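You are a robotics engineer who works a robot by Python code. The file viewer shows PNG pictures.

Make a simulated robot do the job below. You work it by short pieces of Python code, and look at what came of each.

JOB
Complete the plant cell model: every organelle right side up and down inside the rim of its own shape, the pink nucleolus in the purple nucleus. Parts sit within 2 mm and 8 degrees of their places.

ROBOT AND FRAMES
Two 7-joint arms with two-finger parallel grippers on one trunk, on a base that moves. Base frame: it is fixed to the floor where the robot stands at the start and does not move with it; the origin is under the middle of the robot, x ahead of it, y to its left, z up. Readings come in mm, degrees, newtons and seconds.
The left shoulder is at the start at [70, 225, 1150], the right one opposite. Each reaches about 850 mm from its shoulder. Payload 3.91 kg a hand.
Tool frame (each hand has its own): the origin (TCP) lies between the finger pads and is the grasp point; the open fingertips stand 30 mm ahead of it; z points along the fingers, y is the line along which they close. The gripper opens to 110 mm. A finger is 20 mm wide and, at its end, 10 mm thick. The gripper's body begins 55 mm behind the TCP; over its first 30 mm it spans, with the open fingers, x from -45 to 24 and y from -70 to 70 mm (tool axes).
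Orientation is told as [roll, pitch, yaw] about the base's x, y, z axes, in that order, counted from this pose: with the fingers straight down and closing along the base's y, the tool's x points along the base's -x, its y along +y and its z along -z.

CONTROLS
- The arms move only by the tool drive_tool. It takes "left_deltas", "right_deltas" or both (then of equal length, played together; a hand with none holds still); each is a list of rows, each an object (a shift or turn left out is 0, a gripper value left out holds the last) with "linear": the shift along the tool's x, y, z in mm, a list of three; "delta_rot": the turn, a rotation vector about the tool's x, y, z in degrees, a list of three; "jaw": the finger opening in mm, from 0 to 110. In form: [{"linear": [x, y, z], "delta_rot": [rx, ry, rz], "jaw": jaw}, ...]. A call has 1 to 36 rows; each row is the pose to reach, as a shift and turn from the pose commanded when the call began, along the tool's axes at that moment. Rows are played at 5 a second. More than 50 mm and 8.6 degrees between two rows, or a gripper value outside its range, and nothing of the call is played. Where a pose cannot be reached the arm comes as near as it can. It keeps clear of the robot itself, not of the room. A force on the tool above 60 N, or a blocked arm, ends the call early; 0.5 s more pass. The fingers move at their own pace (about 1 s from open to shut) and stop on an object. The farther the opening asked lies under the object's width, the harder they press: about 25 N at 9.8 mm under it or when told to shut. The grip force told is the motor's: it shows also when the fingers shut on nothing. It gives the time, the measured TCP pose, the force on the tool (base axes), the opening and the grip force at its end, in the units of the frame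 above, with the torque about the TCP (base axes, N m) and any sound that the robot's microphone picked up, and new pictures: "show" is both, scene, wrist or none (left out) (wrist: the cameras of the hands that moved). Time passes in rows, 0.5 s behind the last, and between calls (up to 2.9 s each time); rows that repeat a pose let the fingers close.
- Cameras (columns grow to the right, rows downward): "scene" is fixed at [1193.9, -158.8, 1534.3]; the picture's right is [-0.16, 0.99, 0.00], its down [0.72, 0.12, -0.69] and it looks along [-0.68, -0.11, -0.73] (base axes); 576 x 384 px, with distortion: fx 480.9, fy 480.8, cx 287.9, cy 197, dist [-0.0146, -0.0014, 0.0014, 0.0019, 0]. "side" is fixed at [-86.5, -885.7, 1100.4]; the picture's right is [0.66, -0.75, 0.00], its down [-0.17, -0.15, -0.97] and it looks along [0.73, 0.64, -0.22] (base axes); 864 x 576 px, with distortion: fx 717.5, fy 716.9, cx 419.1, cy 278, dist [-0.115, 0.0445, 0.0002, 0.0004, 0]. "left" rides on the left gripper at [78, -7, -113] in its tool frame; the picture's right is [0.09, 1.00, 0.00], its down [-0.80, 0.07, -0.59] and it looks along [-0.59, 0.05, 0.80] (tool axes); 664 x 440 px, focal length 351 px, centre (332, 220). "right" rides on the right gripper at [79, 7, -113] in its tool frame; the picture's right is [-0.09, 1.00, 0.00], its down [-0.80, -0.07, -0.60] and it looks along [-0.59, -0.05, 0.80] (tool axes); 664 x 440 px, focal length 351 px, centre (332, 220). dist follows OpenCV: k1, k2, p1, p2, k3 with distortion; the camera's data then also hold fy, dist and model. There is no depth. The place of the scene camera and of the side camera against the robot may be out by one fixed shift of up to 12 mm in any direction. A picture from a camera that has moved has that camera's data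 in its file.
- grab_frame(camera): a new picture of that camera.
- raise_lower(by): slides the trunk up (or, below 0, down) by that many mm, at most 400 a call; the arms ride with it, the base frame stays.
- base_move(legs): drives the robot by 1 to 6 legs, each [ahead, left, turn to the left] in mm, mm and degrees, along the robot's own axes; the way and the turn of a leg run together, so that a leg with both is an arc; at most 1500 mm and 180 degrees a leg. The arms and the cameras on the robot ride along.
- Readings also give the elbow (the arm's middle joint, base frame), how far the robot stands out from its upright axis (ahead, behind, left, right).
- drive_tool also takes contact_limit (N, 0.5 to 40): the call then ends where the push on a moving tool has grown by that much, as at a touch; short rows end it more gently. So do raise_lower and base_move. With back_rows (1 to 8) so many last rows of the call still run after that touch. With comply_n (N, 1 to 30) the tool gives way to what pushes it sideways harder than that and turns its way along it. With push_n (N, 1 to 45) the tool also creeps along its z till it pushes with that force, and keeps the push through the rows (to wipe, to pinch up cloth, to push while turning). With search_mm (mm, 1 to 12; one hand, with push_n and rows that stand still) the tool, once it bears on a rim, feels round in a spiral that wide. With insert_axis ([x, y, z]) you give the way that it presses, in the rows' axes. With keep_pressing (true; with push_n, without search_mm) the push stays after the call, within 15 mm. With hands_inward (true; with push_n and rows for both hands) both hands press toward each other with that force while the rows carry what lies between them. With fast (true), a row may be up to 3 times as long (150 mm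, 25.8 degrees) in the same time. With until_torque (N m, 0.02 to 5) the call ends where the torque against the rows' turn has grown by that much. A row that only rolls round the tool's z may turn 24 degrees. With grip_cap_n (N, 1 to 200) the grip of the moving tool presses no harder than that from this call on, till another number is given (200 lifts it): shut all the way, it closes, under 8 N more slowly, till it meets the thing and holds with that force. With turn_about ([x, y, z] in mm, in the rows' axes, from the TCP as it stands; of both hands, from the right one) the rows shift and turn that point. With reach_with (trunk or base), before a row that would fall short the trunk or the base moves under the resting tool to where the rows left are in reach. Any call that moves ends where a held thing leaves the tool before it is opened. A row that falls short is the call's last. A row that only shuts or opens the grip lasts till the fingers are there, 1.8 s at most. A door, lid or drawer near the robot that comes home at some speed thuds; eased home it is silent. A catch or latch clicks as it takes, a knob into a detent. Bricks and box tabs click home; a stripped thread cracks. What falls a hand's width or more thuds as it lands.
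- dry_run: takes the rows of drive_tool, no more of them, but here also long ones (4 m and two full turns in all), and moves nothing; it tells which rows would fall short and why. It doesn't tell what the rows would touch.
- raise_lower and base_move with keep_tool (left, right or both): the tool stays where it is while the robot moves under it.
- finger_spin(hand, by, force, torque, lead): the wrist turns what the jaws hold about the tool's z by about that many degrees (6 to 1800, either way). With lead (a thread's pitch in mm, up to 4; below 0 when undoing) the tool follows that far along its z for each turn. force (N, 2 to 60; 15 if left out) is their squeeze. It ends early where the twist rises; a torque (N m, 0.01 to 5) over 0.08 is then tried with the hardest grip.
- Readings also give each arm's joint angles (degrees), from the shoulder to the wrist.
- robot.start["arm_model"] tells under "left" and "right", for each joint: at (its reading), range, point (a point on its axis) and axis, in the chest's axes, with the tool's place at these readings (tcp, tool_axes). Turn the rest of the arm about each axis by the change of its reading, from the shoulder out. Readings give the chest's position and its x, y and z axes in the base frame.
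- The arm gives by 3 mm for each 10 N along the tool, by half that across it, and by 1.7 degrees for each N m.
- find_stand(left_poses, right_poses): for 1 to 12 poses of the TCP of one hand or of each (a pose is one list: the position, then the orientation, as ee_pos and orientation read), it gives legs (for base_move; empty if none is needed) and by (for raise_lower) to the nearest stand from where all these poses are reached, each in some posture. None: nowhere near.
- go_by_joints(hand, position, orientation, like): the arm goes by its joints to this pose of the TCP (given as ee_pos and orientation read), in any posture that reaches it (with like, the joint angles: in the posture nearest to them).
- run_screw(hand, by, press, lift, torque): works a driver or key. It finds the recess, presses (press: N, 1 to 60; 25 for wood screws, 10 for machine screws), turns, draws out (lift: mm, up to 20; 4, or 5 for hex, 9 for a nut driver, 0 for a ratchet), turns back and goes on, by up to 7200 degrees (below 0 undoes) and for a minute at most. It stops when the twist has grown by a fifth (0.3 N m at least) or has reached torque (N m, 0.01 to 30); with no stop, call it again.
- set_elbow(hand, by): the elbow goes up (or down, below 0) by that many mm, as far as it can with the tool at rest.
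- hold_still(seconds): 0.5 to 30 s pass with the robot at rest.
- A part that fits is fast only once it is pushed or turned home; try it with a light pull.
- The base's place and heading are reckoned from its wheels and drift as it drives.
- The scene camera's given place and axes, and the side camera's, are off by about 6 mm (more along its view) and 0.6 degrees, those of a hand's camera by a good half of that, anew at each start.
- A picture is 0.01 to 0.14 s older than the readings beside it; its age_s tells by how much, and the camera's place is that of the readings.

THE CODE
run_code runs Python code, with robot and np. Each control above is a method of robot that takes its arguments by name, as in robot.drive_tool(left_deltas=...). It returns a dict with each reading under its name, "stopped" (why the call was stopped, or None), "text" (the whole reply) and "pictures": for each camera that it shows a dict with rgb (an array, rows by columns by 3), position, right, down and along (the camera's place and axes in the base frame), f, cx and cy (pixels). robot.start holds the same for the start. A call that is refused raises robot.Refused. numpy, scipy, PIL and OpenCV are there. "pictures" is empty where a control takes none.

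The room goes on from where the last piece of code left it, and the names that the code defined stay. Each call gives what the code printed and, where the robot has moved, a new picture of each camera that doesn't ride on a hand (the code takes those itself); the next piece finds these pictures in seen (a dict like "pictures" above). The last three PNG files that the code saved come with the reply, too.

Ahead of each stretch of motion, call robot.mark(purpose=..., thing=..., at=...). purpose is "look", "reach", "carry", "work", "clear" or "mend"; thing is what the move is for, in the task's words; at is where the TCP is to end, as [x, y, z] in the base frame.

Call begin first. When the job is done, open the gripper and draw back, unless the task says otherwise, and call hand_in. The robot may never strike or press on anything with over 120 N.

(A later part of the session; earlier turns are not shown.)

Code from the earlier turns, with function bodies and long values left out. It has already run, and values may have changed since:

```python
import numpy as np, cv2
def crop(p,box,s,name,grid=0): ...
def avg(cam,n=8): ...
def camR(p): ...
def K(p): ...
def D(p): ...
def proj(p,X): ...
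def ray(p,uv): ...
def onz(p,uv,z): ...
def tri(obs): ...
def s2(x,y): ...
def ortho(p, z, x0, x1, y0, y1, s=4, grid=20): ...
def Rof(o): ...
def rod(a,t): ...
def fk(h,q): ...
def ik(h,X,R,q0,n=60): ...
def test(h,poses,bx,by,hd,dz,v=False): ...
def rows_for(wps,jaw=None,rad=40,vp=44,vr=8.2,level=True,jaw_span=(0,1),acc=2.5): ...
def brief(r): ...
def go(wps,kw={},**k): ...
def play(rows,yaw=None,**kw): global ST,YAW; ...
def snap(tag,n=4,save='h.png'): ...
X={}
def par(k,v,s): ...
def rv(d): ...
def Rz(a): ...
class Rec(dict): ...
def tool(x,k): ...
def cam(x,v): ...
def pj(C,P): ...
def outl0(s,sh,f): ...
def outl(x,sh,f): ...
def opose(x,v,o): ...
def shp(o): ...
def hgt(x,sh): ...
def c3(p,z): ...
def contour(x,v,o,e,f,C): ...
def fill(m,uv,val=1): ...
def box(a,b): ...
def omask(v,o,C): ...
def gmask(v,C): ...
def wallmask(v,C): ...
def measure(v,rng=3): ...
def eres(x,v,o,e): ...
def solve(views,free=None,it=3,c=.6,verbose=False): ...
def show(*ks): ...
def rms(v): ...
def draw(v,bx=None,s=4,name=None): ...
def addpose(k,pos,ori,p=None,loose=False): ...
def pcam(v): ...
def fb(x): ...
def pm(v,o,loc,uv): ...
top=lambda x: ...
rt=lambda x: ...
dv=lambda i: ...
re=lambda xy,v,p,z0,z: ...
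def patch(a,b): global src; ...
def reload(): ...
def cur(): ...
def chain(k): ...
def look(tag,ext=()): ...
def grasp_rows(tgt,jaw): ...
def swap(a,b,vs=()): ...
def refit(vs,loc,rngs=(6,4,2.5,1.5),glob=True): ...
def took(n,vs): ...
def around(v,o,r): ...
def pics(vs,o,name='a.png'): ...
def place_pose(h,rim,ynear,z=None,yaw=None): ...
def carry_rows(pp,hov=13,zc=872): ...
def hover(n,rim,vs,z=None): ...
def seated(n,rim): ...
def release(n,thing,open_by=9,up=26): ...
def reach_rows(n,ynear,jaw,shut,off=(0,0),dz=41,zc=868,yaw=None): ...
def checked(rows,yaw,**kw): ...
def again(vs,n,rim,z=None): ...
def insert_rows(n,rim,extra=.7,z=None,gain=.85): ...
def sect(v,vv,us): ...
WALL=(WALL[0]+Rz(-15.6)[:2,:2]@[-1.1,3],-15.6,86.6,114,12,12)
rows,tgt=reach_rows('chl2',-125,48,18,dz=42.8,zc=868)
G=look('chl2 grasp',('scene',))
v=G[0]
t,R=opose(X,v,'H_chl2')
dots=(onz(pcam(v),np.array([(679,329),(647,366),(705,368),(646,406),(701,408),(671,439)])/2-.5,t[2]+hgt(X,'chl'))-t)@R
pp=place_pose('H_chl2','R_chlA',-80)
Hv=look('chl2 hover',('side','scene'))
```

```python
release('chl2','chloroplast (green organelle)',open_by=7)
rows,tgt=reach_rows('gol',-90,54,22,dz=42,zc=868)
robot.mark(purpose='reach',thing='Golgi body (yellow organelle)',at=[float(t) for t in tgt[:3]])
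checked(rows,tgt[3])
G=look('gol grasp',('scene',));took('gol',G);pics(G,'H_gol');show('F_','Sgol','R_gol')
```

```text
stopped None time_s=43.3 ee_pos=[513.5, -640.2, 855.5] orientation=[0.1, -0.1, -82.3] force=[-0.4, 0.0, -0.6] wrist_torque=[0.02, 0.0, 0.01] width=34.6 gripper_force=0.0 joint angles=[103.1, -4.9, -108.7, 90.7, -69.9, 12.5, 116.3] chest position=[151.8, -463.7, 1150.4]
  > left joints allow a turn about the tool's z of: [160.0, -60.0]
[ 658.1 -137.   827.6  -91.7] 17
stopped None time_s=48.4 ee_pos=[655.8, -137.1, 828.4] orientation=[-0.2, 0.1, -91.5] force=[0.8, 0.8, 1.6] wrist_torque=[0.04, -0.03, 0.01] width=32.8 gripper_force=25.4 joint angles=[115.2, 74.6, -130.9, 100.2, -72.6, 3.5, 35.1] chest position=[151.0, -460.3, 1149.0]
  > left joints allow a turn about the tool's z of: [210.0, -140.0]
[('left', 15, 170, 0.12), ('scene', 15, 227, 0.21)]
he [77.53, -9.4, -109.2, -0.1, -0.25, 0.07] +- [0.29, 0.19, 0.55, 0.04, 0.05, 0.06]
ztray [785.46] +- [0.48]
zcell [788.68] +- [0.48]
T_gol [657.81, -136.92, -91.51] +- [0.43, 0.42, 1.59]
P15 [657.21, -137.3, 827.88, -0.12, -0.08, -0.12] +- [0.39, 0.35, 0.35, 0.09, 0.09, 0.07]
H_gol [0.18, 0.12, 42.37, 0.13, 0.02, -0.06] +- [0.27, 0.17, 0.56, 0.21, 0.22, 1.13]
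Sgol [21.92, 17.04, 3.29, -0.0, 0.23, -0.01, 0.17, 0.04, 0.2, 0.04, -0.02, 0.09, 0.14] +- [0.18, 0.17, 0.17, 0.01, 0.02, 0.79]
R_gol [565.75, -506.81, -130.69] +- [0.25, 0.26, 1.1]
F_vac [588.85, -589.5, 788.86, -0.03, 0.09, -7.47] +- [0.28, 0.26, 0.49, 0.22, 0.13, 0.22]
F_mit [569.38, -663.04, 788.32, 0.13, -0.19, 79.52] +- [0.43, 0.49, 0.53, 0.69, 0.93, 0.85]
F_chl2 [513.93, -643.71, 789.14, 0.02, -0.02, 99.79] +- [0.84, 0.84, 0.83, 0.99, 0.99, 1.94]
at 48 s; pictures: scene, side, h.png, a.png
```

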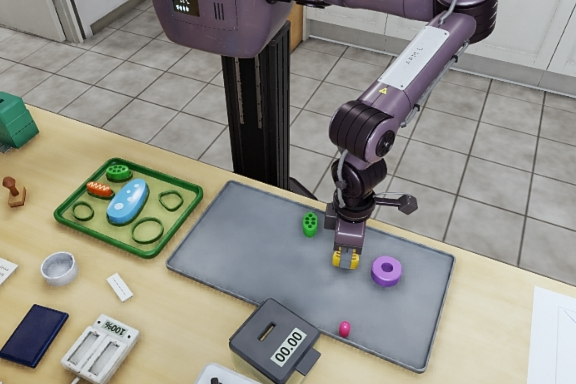

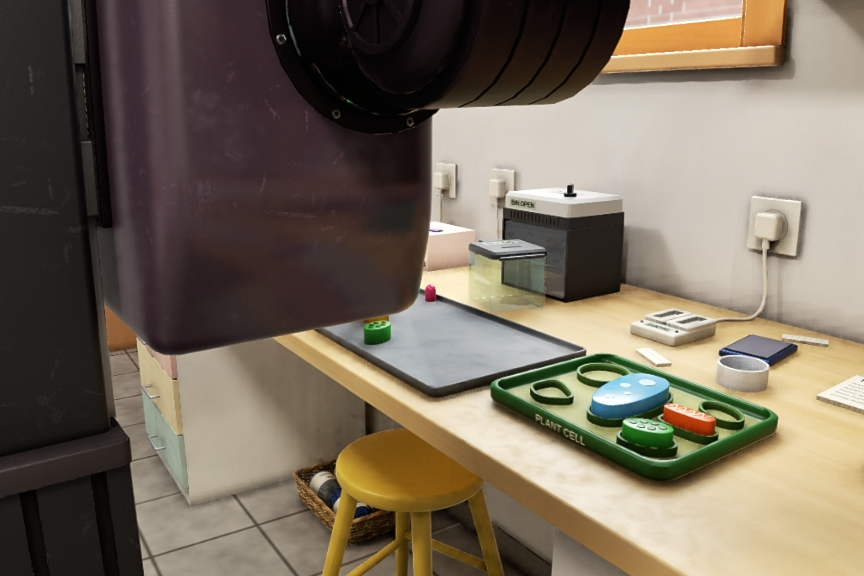

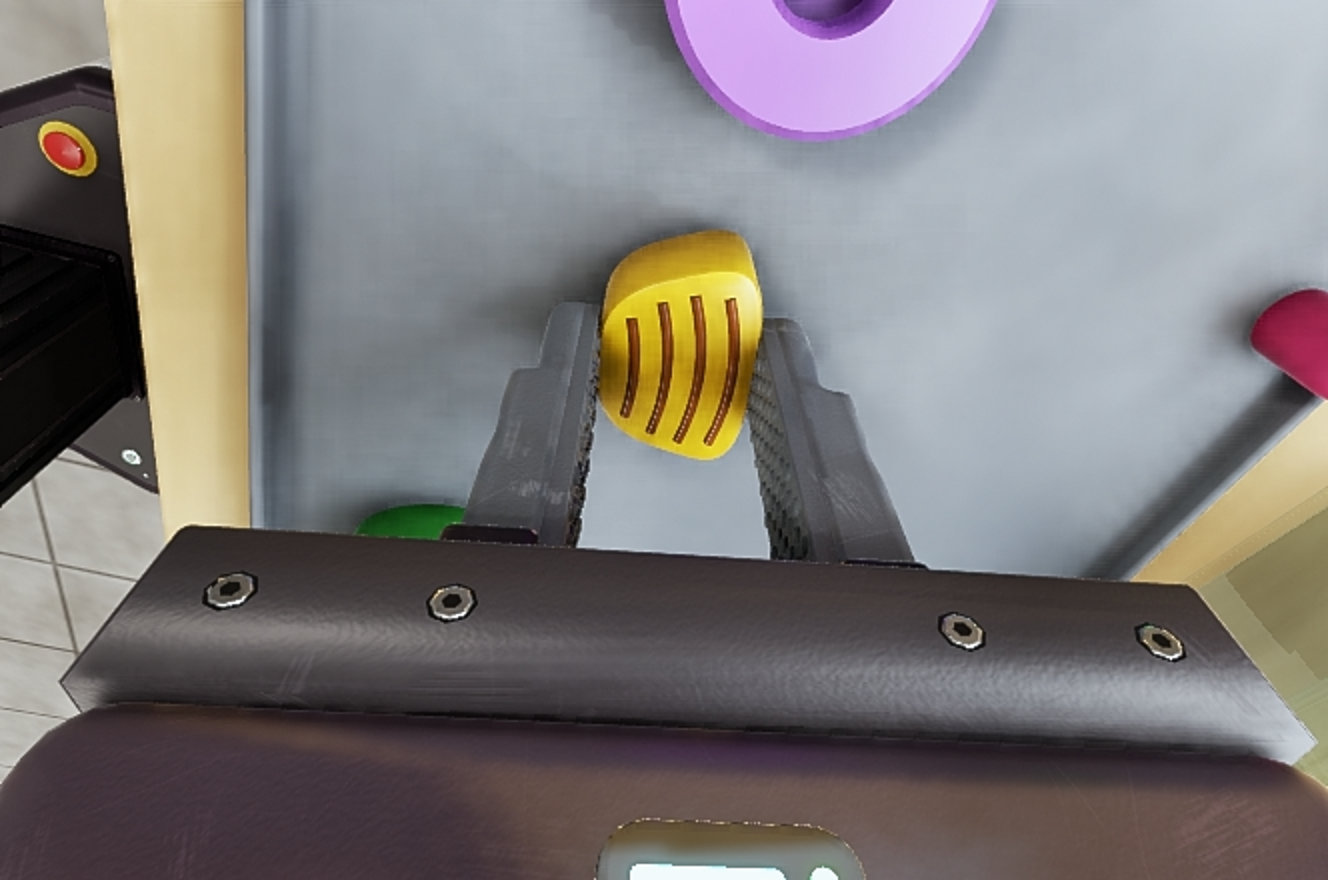

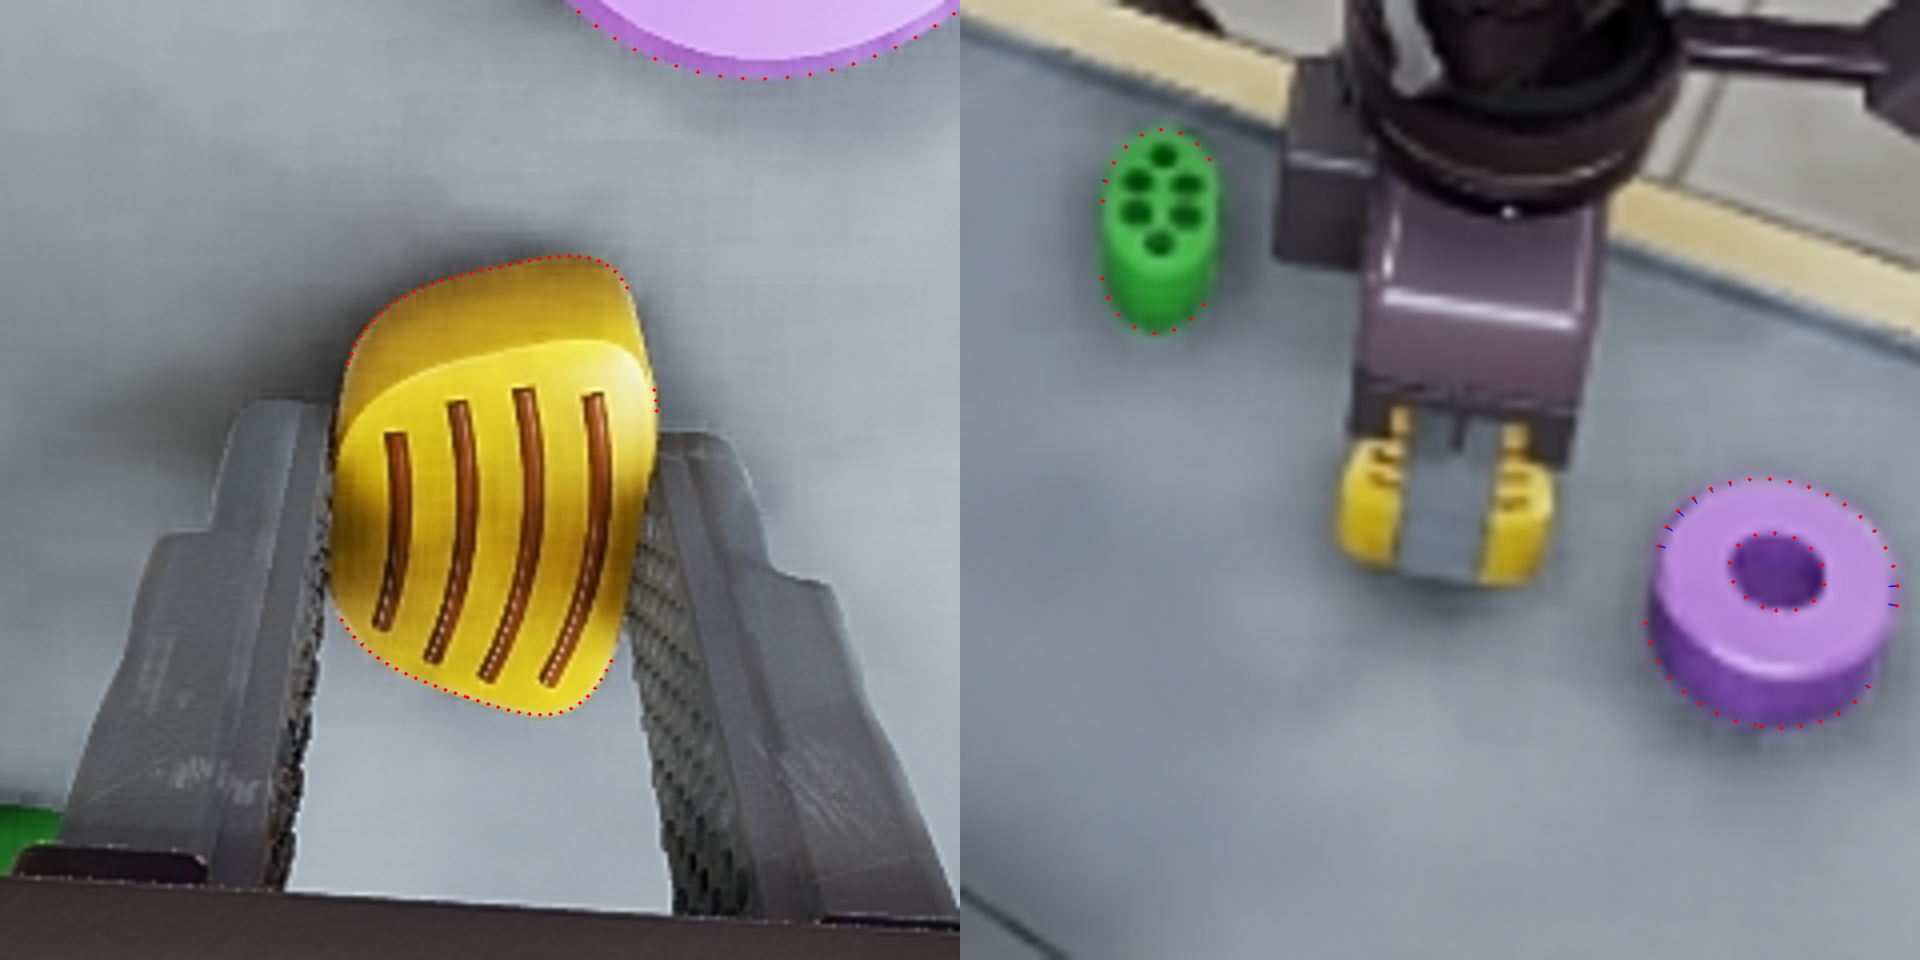

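```python
pp=place_pose('H_gol','R_gol',-130);print(pp)
robot.mark(purpose='carry',thing='Golgi body (yellow organelle)',at=[float(t) for t in pp[:3]])
checked(carry_rows(pp,hov=13.5,zc=880),pp[3])
Hv=look('gol hover',('side','scene'));hover('gol','R_gol',Hv);show('F_')
```

```text
[ 565.54360328 -506.86658038  831.04899584 -130.63578602]
stopped None time_s=52.2 ee_pos=[565.2, -506.4, 843.4] orientation=[0.0, 0.1, -130.8] force=[-0.2, -0.3, -1.5] wrist_torque=[-0.05, 0.01, -0.03] width=32.8 gripper_force=25.3 joint angles=[104.1, 19.9, -113.7, 107.0, -68.2, 7.1, 57.8] chest position=[151.3, -463.3, 1148.9]
  > left joints allow a turn about the tool's z of: [250.0, -120.0]
[('left', 16, 571, 0.11), ('side', 16, 179, 0.16), ('scene', 16, 192, 0.18)]
he [77.62, -9.37, -109.41, -0.09, -0.24, 0.07] +- [0.28, 0.18, 0.52, 0.04, 0.04, 0.06]
ztray [785.49] +- [0.46]
zcell [788.7] +- [0.45]
rim [0.46, 4.58, 8.55, 2.03] +- [0.04, 0.03, 0.04, 0.04]
R_gol [565.67, -506.72, -130.51] +- [0.24, 0.25, 1.04]
rim2 [0.61, 7.07] +- [0.05, 0.08]
H_gol [0.23, 0.1, 42.2, 0.12, -0.01, 0.04] +- [0.25, 0.16, 0.51, 0.2, 0.21, 1.04]
P16 [565.88, -507.18, 843.97, -0.07, -0.0, 0.03] +- [0.23, 0.23, 0.25, 0.06, 0.07, 0.05]
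H_gol~ [0.3, 0.06, 42.16, 0.13, -0.22, 0.02] +- [0.27, 0.16, 0.51, 0.24, 0.7, 1.05]
part [ 566.17 -506.99  801.81] [   0.17   -0.17 -130.74] off [ 0.5  -0.26 13.11]
F_vac [588.85, -589.39, 788.88, 0.02, 0.09, -7.46] +- [0.26, 0.25, 0.46, 0.18, 0.12, 0.22]
F_mit [569.36, -662.9, 788.4, 0.23, -0.3, 79.53] +- [0.42, 0.46, 0.5, 0.63, 0.92, 0.81]
F_chl2 [513.71, -643.79, 788.92, 0.05, -0.02, 99.74] +- [0.67, 0.76, 0.58, 0.98, 0.99, 1.92]
at 52 s; pictures: scene, side, h.png, a.png
```

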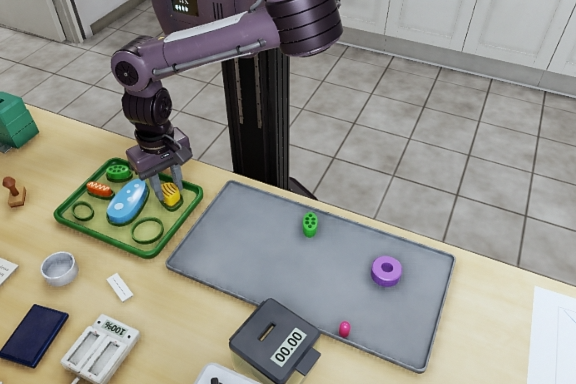

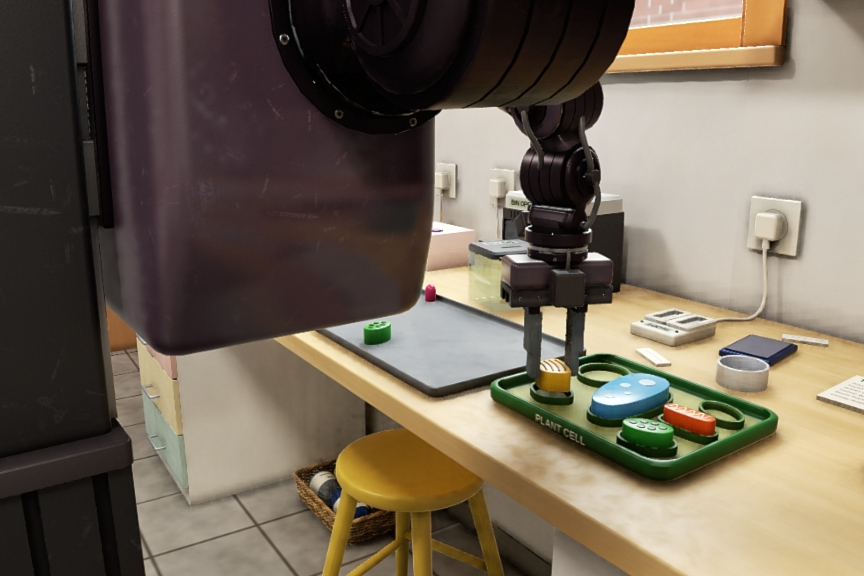

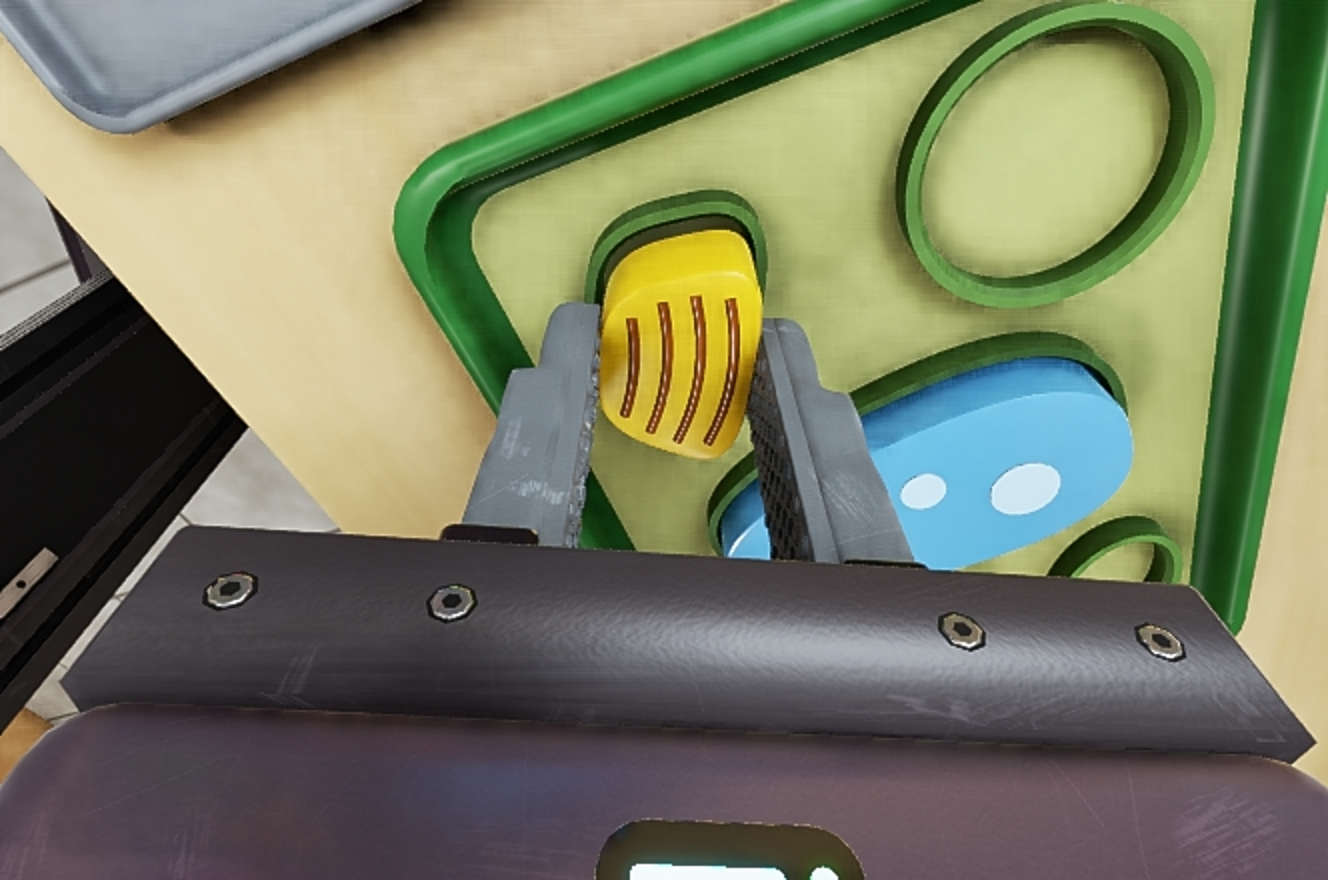

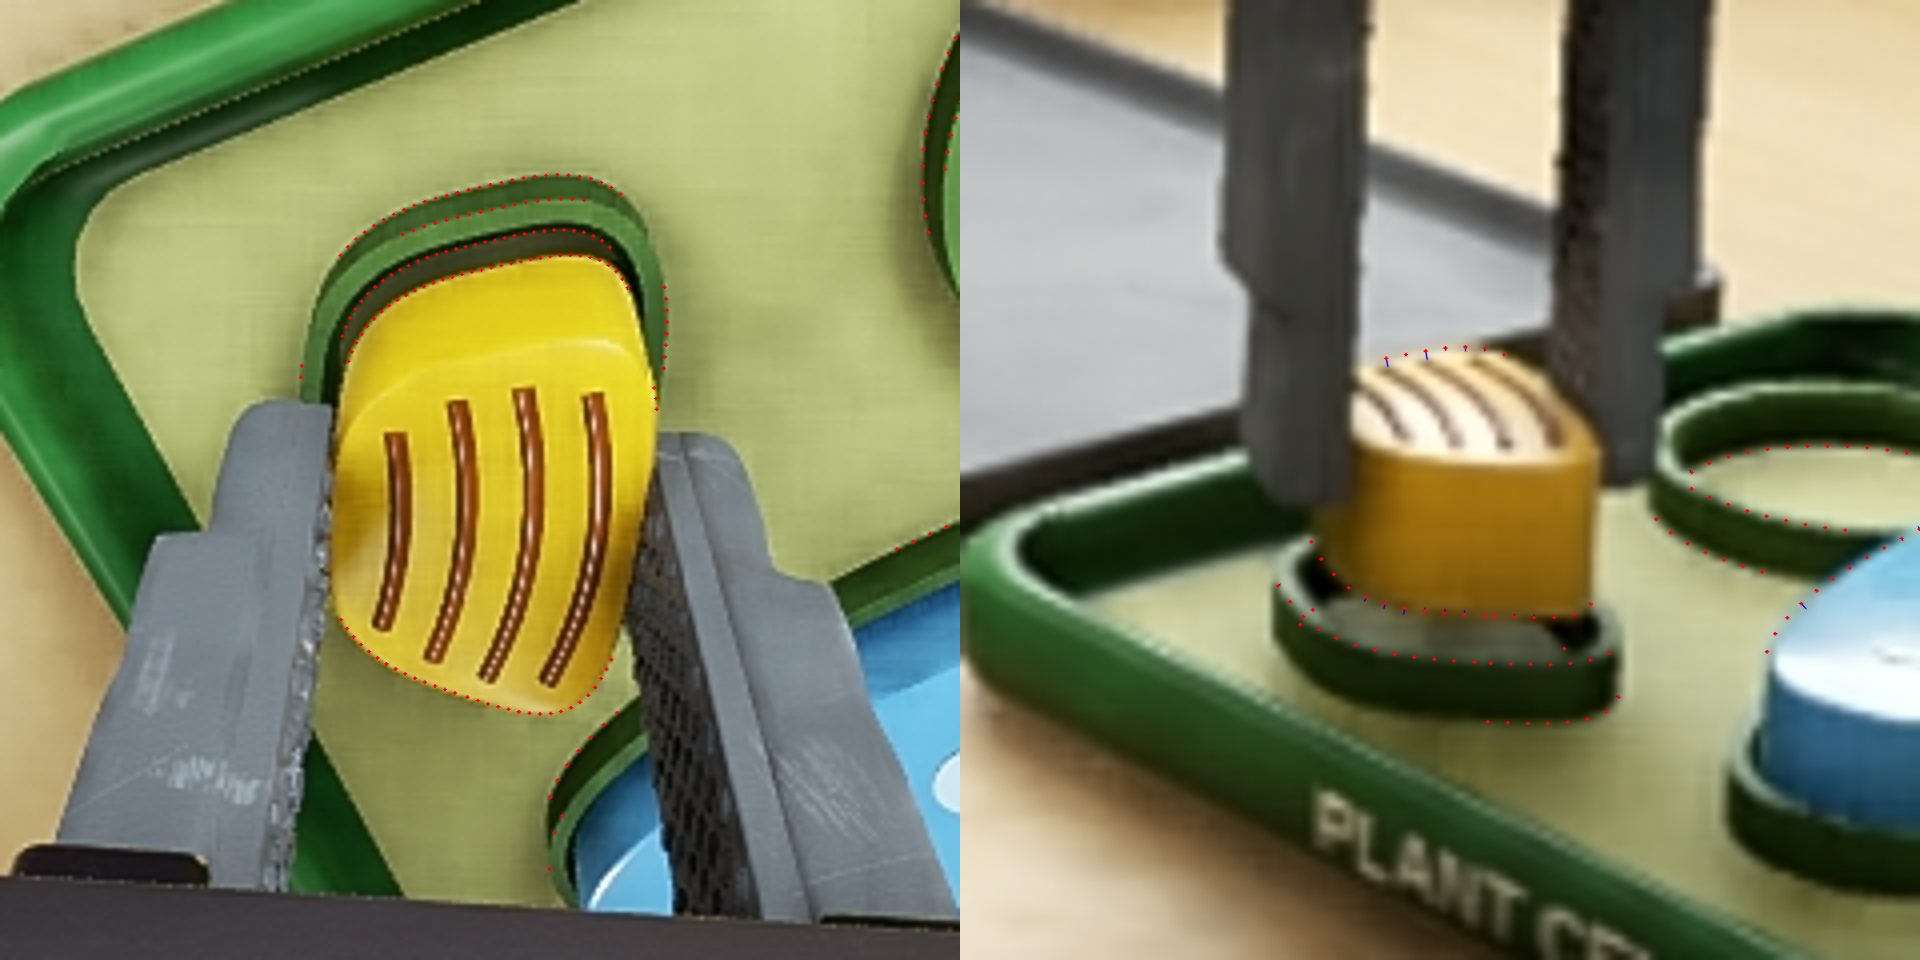

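```python
play(insert_rows('gol','R_gol',gain=.9),contact_limit=6);Iv=seated('gol','R_gol')
```

```text
target [ 565.43 -506.92  830.86 -130.53] down 13.804854377871333
stopped None time_s=53.5 ee_pos=[565.1, -507.2, 830.4] orientation=[0.0, 0.1, -130.8] force=[0.0, 1.0, -1.2] wrist_torque=[0.01, 0.02, -0.02] width=32.8 gripper_force=25.1 joint angles=[103.0, 19.2, -115.2, 106.4, -66.6, 5.8, 57.7] chest position=[152.6, -462.6, 1150.8]
  > left joints allow a turn about the tool's z of: [240.0, -120.0]
[('left', 17, 460, 0.13), ('side', 17, 129, 0.16)]
H_gol~ [0.3, 0.06, 42.16, 0.13, -0.22, 0.02] +- [0.27, 0.16, 0.51, 0.24, 0.7, 1.05]
P17 [565.1, -507.02, 830.98, -0.08, 0.01, 0.03] +- [0.05, 0.05, 0.11, 0.04, 0.05, 0.03]
H_gol~~ [0.45, -0.05, 42.01, 0.12, 0.14, -0.09] +- [0.31, 0.15, 0.4, 0.29, 1.25, 0.43]
part [ 565.39 -506.65  788.96] [   0.16    0.17 -130.86] off [-0.28  0.07  0.26]
at 53 s; pictures: scene, side, h.png, a.png
```

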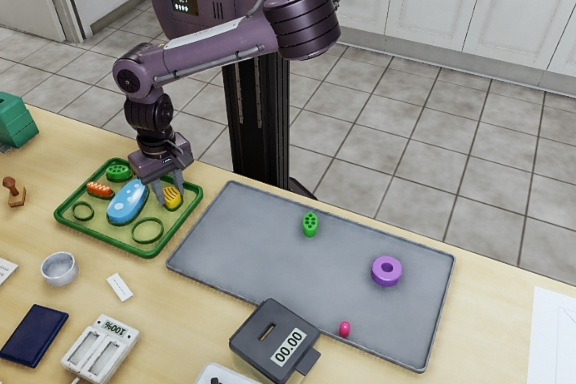

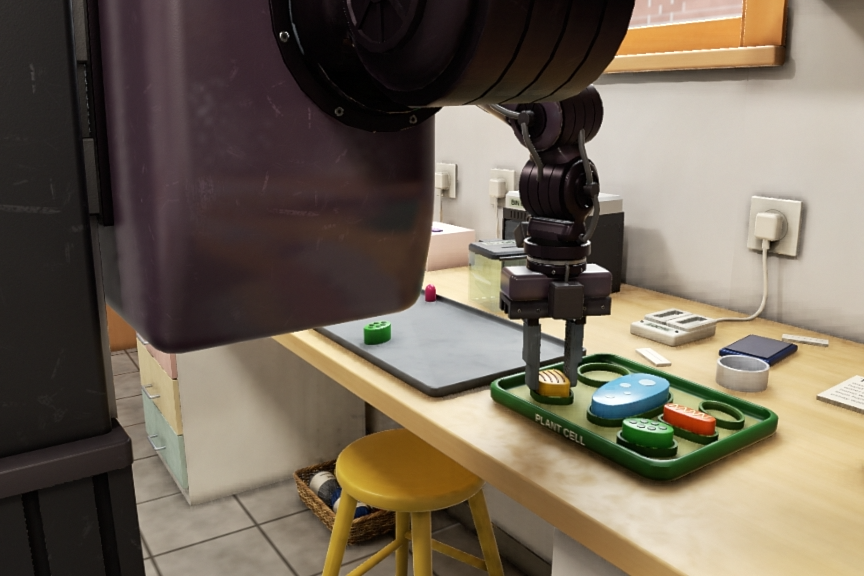

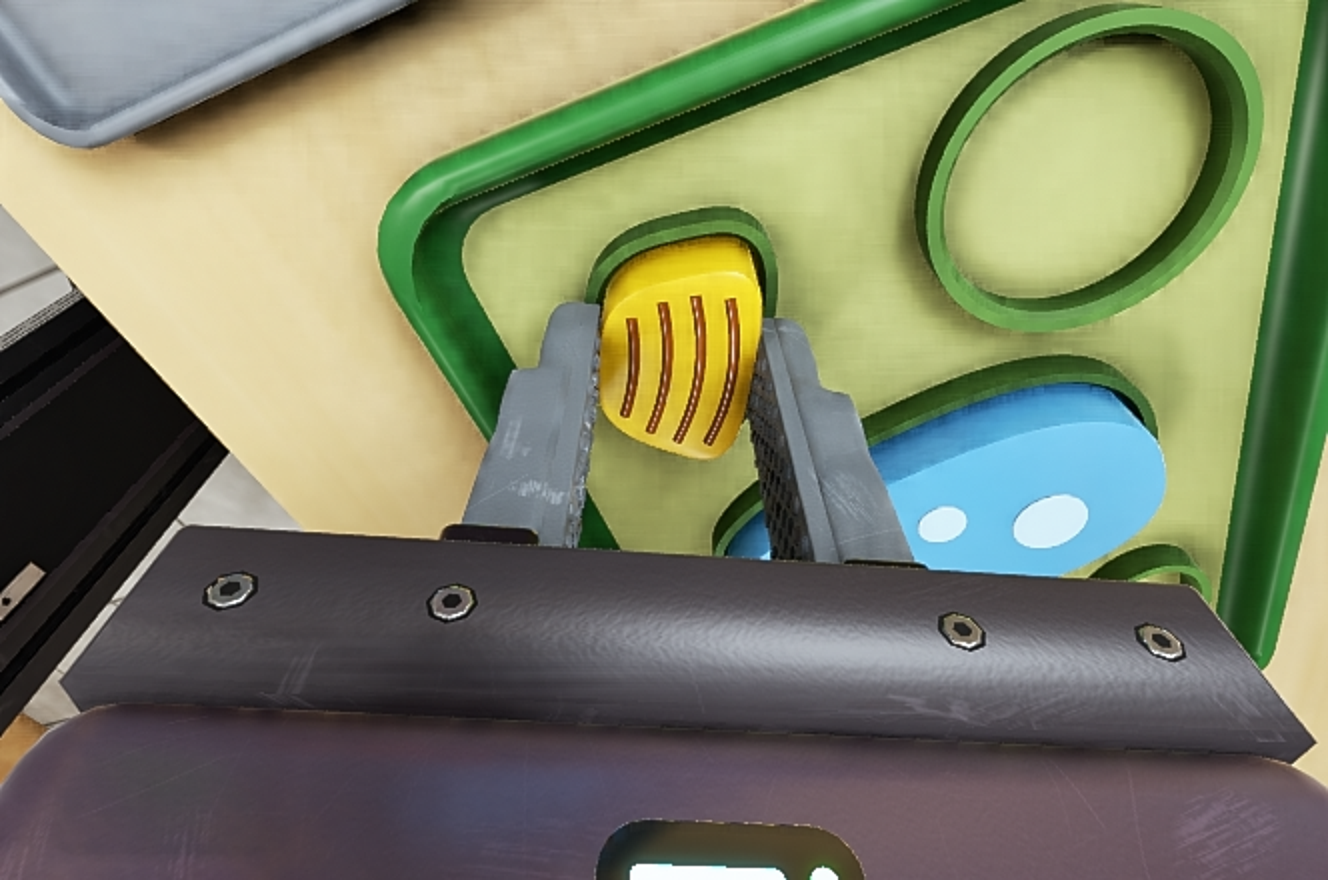

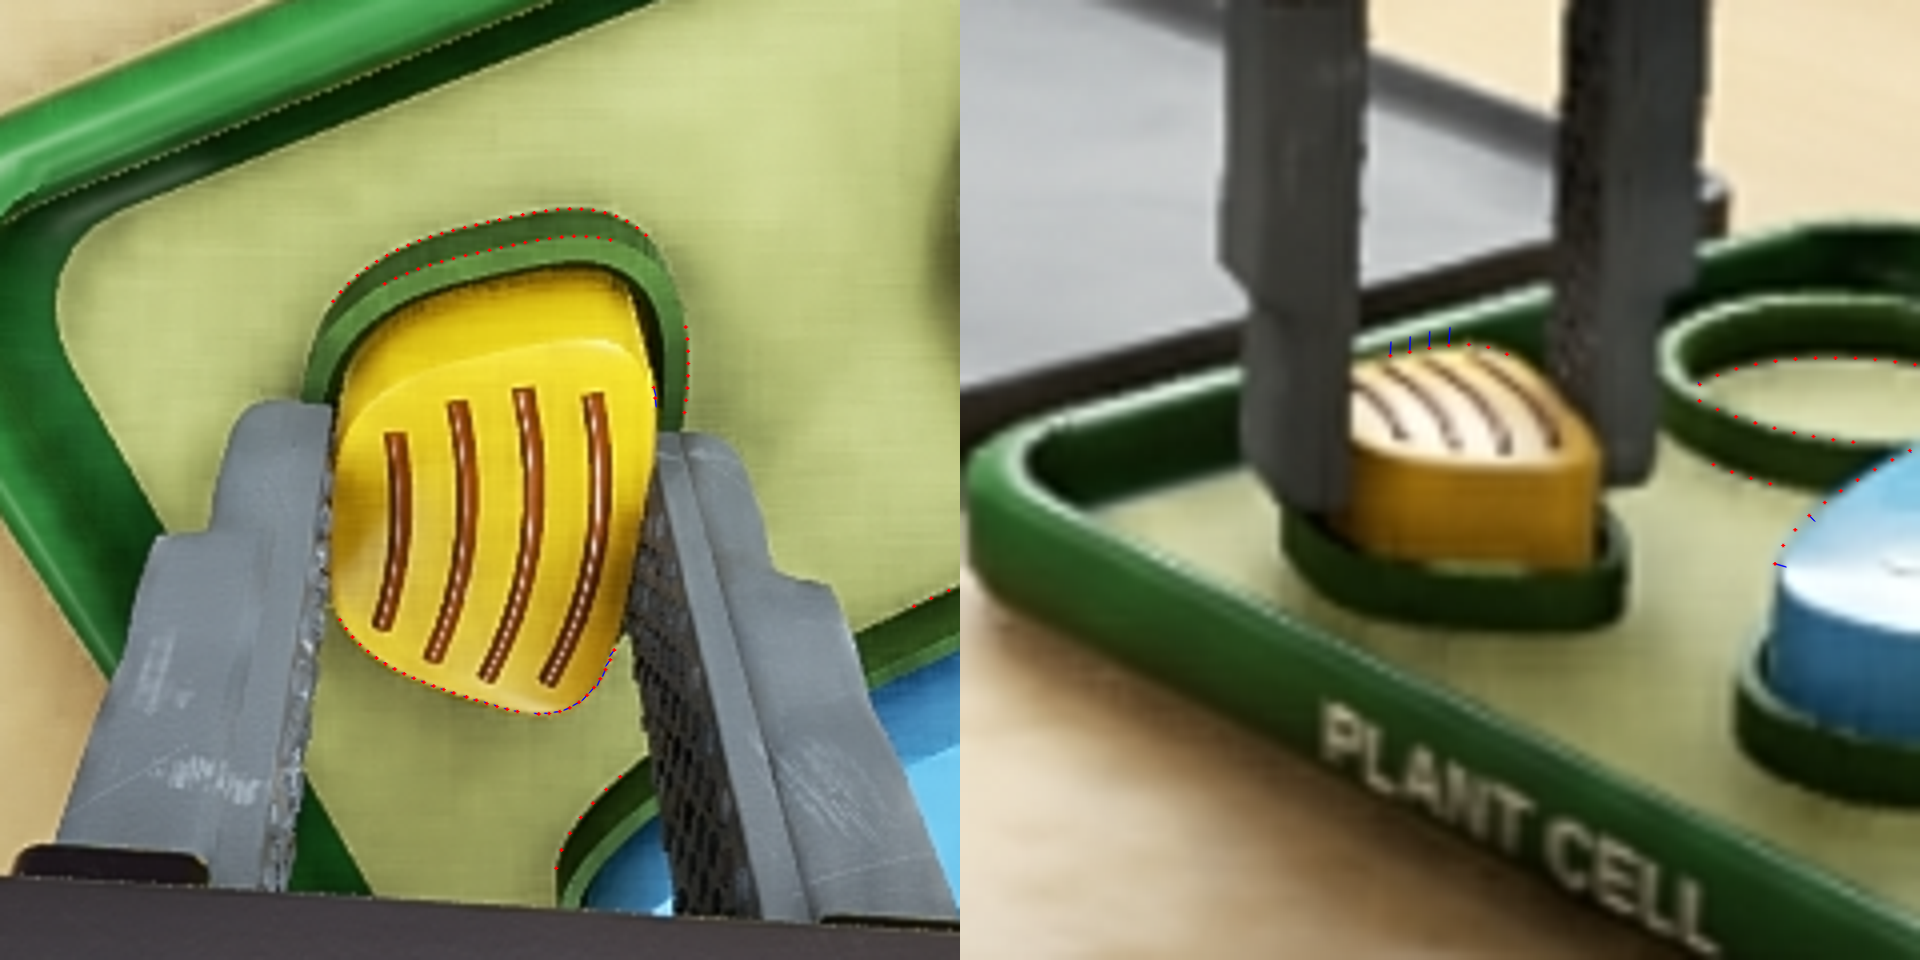

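```python
release('gol','Golgi body (yellow organelle)',open_by=9)
rows,tgt=reach_rows('chl1',-175,48,18,dz=42,zc=868)
robot.mark(purpose='reach',thing='second chloroplast (green organelle)',at=[float(t) for t in tgt[:3]])
checked(rows,tgt[3])
G=look('chl1 grasp',('scene','side'));took('chl1',G);pics(G,'H_chl1');show('F_')
```

```text
stopped None time_s=54.8 ee_pos=[566.4, -506.4, 857.0] orientation=[0.1, 0.1, -130.2] force=[0.3, 0.2, -0.2] wrist_torque=[0.04, 0.0, 0.0] width=41.7 gripper_force=0.1 joint angles=[105.5, 20.3, -112.9, 107.7, -69.1, 8.4, 58.7] chest position=[152.5, -462.5, 1150.8]
  > left joints allow a turn about the tool's z of: [250.0, -110.0]
[ 590.1 -213.4  827.5 -175.3] 12
stopped None time_s=58.7 ee_pos=[591.3, -213.8, 827.2] orientation=[0.1, -0.3, -175.5] force=[-0.4, -0.4, -0.2] wrist_torque=[-0.02, -0.01, 0.01] width=27.5 gripper_force=24.7 joint angles=[114.4, 74.4, -129.8, 118.7, -72.7, -1.9, -30.8] chest position=[151.3, -461.7, 1150.6]
  > left joints allow a turn about the tool's z of: [140.0, -200.0]
[('left', 19, 201, 0.2), ('scene', 19, 193, 0.2), ('side', 19, 143, 0.16)]
he [77.58, -9.34, -109.42, -0.09, -0.23, 0.08] +- [0.26, 0.18, 0.48, 0.04, 0.04, 0.05]
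ztray [785.52] +- [0.42]
zcell [788.7] +- [0.41]
T_chl1 [590.2, -213.4, 4.69] +- [0.32, 0.31, 0.51]
P19 [590.97, -213.9, 826.53, -0.01, 0.06, -0.01] +- [0.46, 0.57, 0.37, 0.1, 0.1, 0.11]
H_chl1 [-0.42, -0.01, 40.96, -0.05, 0.25, -179.81] +- [0.25, 0.13, 0.49, 0.19, 0.19, 0.3]
F_vac [588.86, -589.4, 788.89, -0.0, 0.11, -7.46] +- [0.25, 0.24, 0.42, 0.17, 0.12, 0.22]
F_mit [569.35, -662.79, 788.45, 0.37, -0.42, 79.58] +- [0.4, 0.43, 0.45, 0.57, 0.91, 0.77]
F_chl2 [513.57, -643.86, 788.89, 0.07, -0.01, 99.73] +- [0.55, 0.69, 0.5, 0.97, 0.99, 1.86]
F_gol [565.29, -506.73, 788.79, 0.02, 0.01, -131.11] +- [0.63, 0.57, 0.53, 0.96, 0.95, 1.76]
at 59 s; pictures: scene, side, h.png, a.png
```

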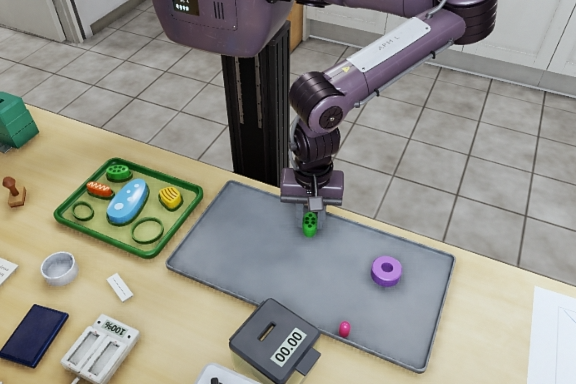

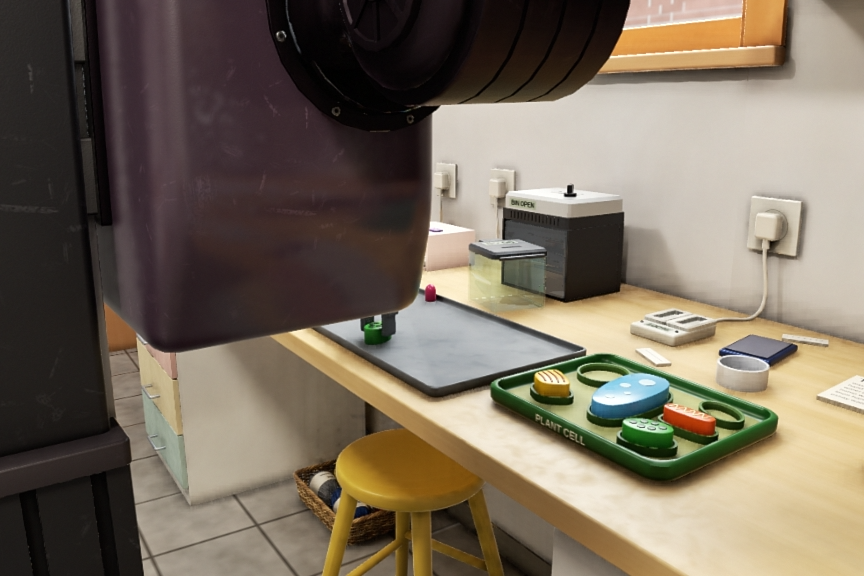

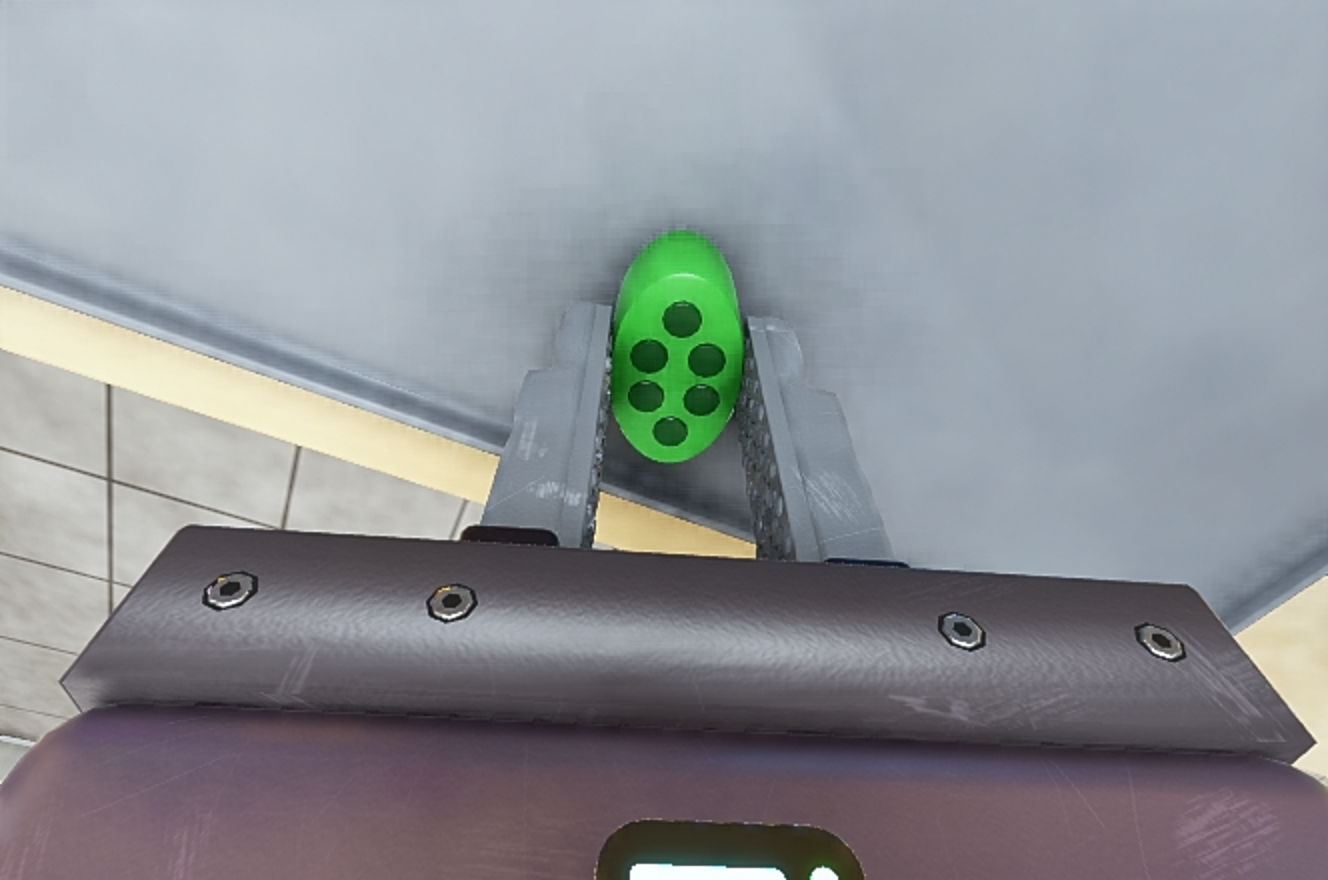

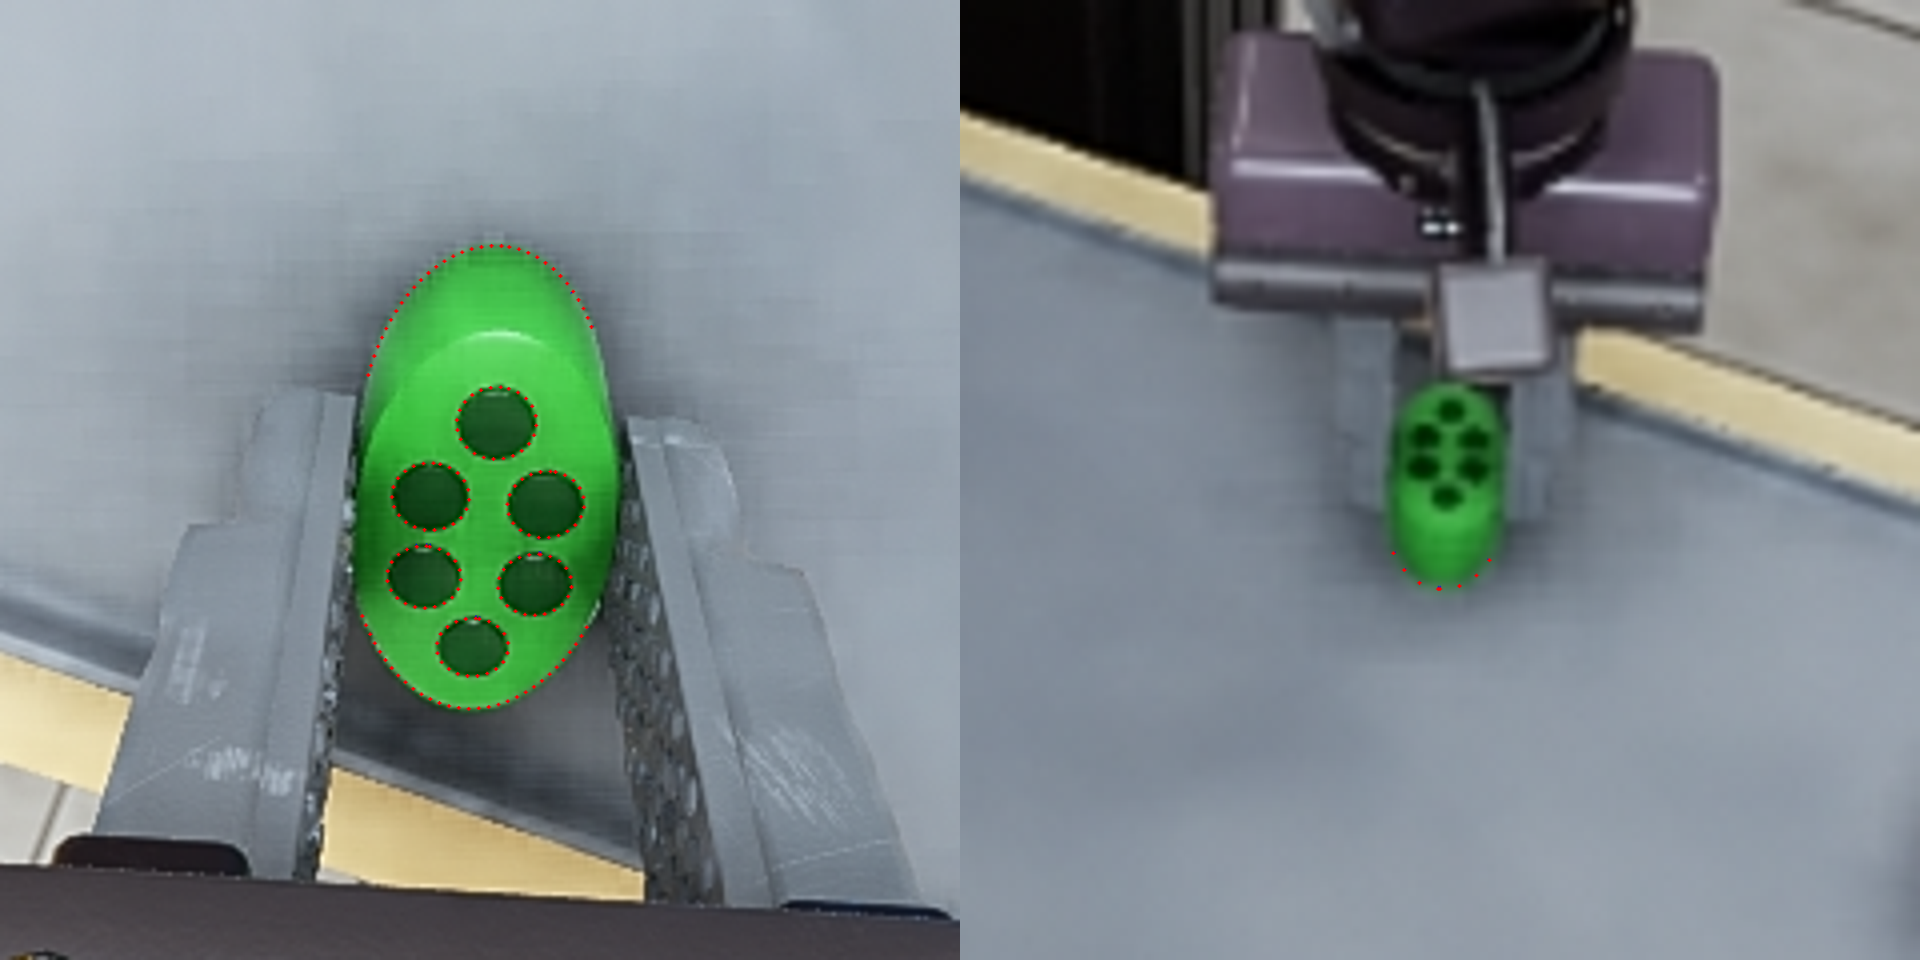

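```python
pp=place_pose('H_chl1','R_chlB',-125);print(pp)
robot.mark(purpose='carry',thing='second chloroplast (green organelle)',at=[float(t) for t in pp[:3]])
checked(carry_rows(pp,hov=13.5,zc=879),pp[3])
Hv=look('chl1 hover',('side','scene'));hover('chl1','R_chlB',Hv);show('F_')
```

```text
[ 625.18873391 -676.40738157  829.65432543 -125.76218601]
stopped None time_s=63.1 ee_pos=[625.2, -676.3, 842.5] orientation=[-0.2, 0.0, -125.7] force=[-0.2, -0.2, 0.7] wrist_torque=[-0.04, 0.06, 0.03] width=27.5 gripper_force=24.8 joint angles=[99.6, -14.6, -116.9, 57.9, -69.1, 23.1, 51.9] chest position=[151.9, -463.7, 1150.5]
  > left joints allow a turn about the tool's z of: [90.0, -130.0]
[('left', 20, 757, 0.17), ('side', 20, 140, 0.17), ('scene', 20, 167, 0.19)]
he [77.57, -9.36, -109.43, -0.08, -0.24, 0.07] +- [0.25, 0.17, 0.47, 0.04, 0.04, 0.05]
ztray [785.5] +- [0.41]
zcell [788.66] +- [0.41]
rim [0.45, 4.58, 8.56, 2.02] +- [0.04, 0.03, 0.03, 0.04]
R_chlB [625.06, -676.81, 54.45] +- [0.23, 0.25, 0.22]
rim2 [0.6, 7.08] +- [0.04, 0.08]
H_chl1 [-0.35, -0.01, 40.85, 0.0, 0.26, -179.75] +- [0.23, 0.13, 0.45, 0.17, 0.18, 0.28]
P20 [624.57, -676.02, 842.88, -0.09, -0.02, 0.02] +- [0.24, 0.22, 0.23, 0.07, 0.07, 0.05]
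H_chl1~ [-0.23, -0.02, 40.82, 0.02, 0.19, -179.71] +- [0.23, 0.13, 0.44, 0.2, 0.28, 0.28]
part [ 624.31 -676.17  802.06] [ 0.11 -0.12 54.61] off [-0.75  0.64 13.39]
F_vac [588.96, -589.45, 788.82, 0.01, 0.06, -7.42] +- [0.24, 0.23, 0.41, 0.15, 0.08, 0.21]
F_mit [569.27, -662.67, 788.63, 0.51, -0.36, 79.63] +- [0.32, 0.29, 0.42, 0.39, 0.87, 0.34]
F_chl2 [513.83, -643.54, 788.74, 0.38, -0.79, 99.53] +- [0.32, 0.29, 0.43, 0.45, 0.41, 0.62]
F_gol [565.31, -506.77, 788.74, 0.07, 0.0, -131.31] +- [0.52, 0.47, 0.49, 0.94, 0.91, 1.62]
at 63 s; pictures: scene, side, h.png, a.png
```

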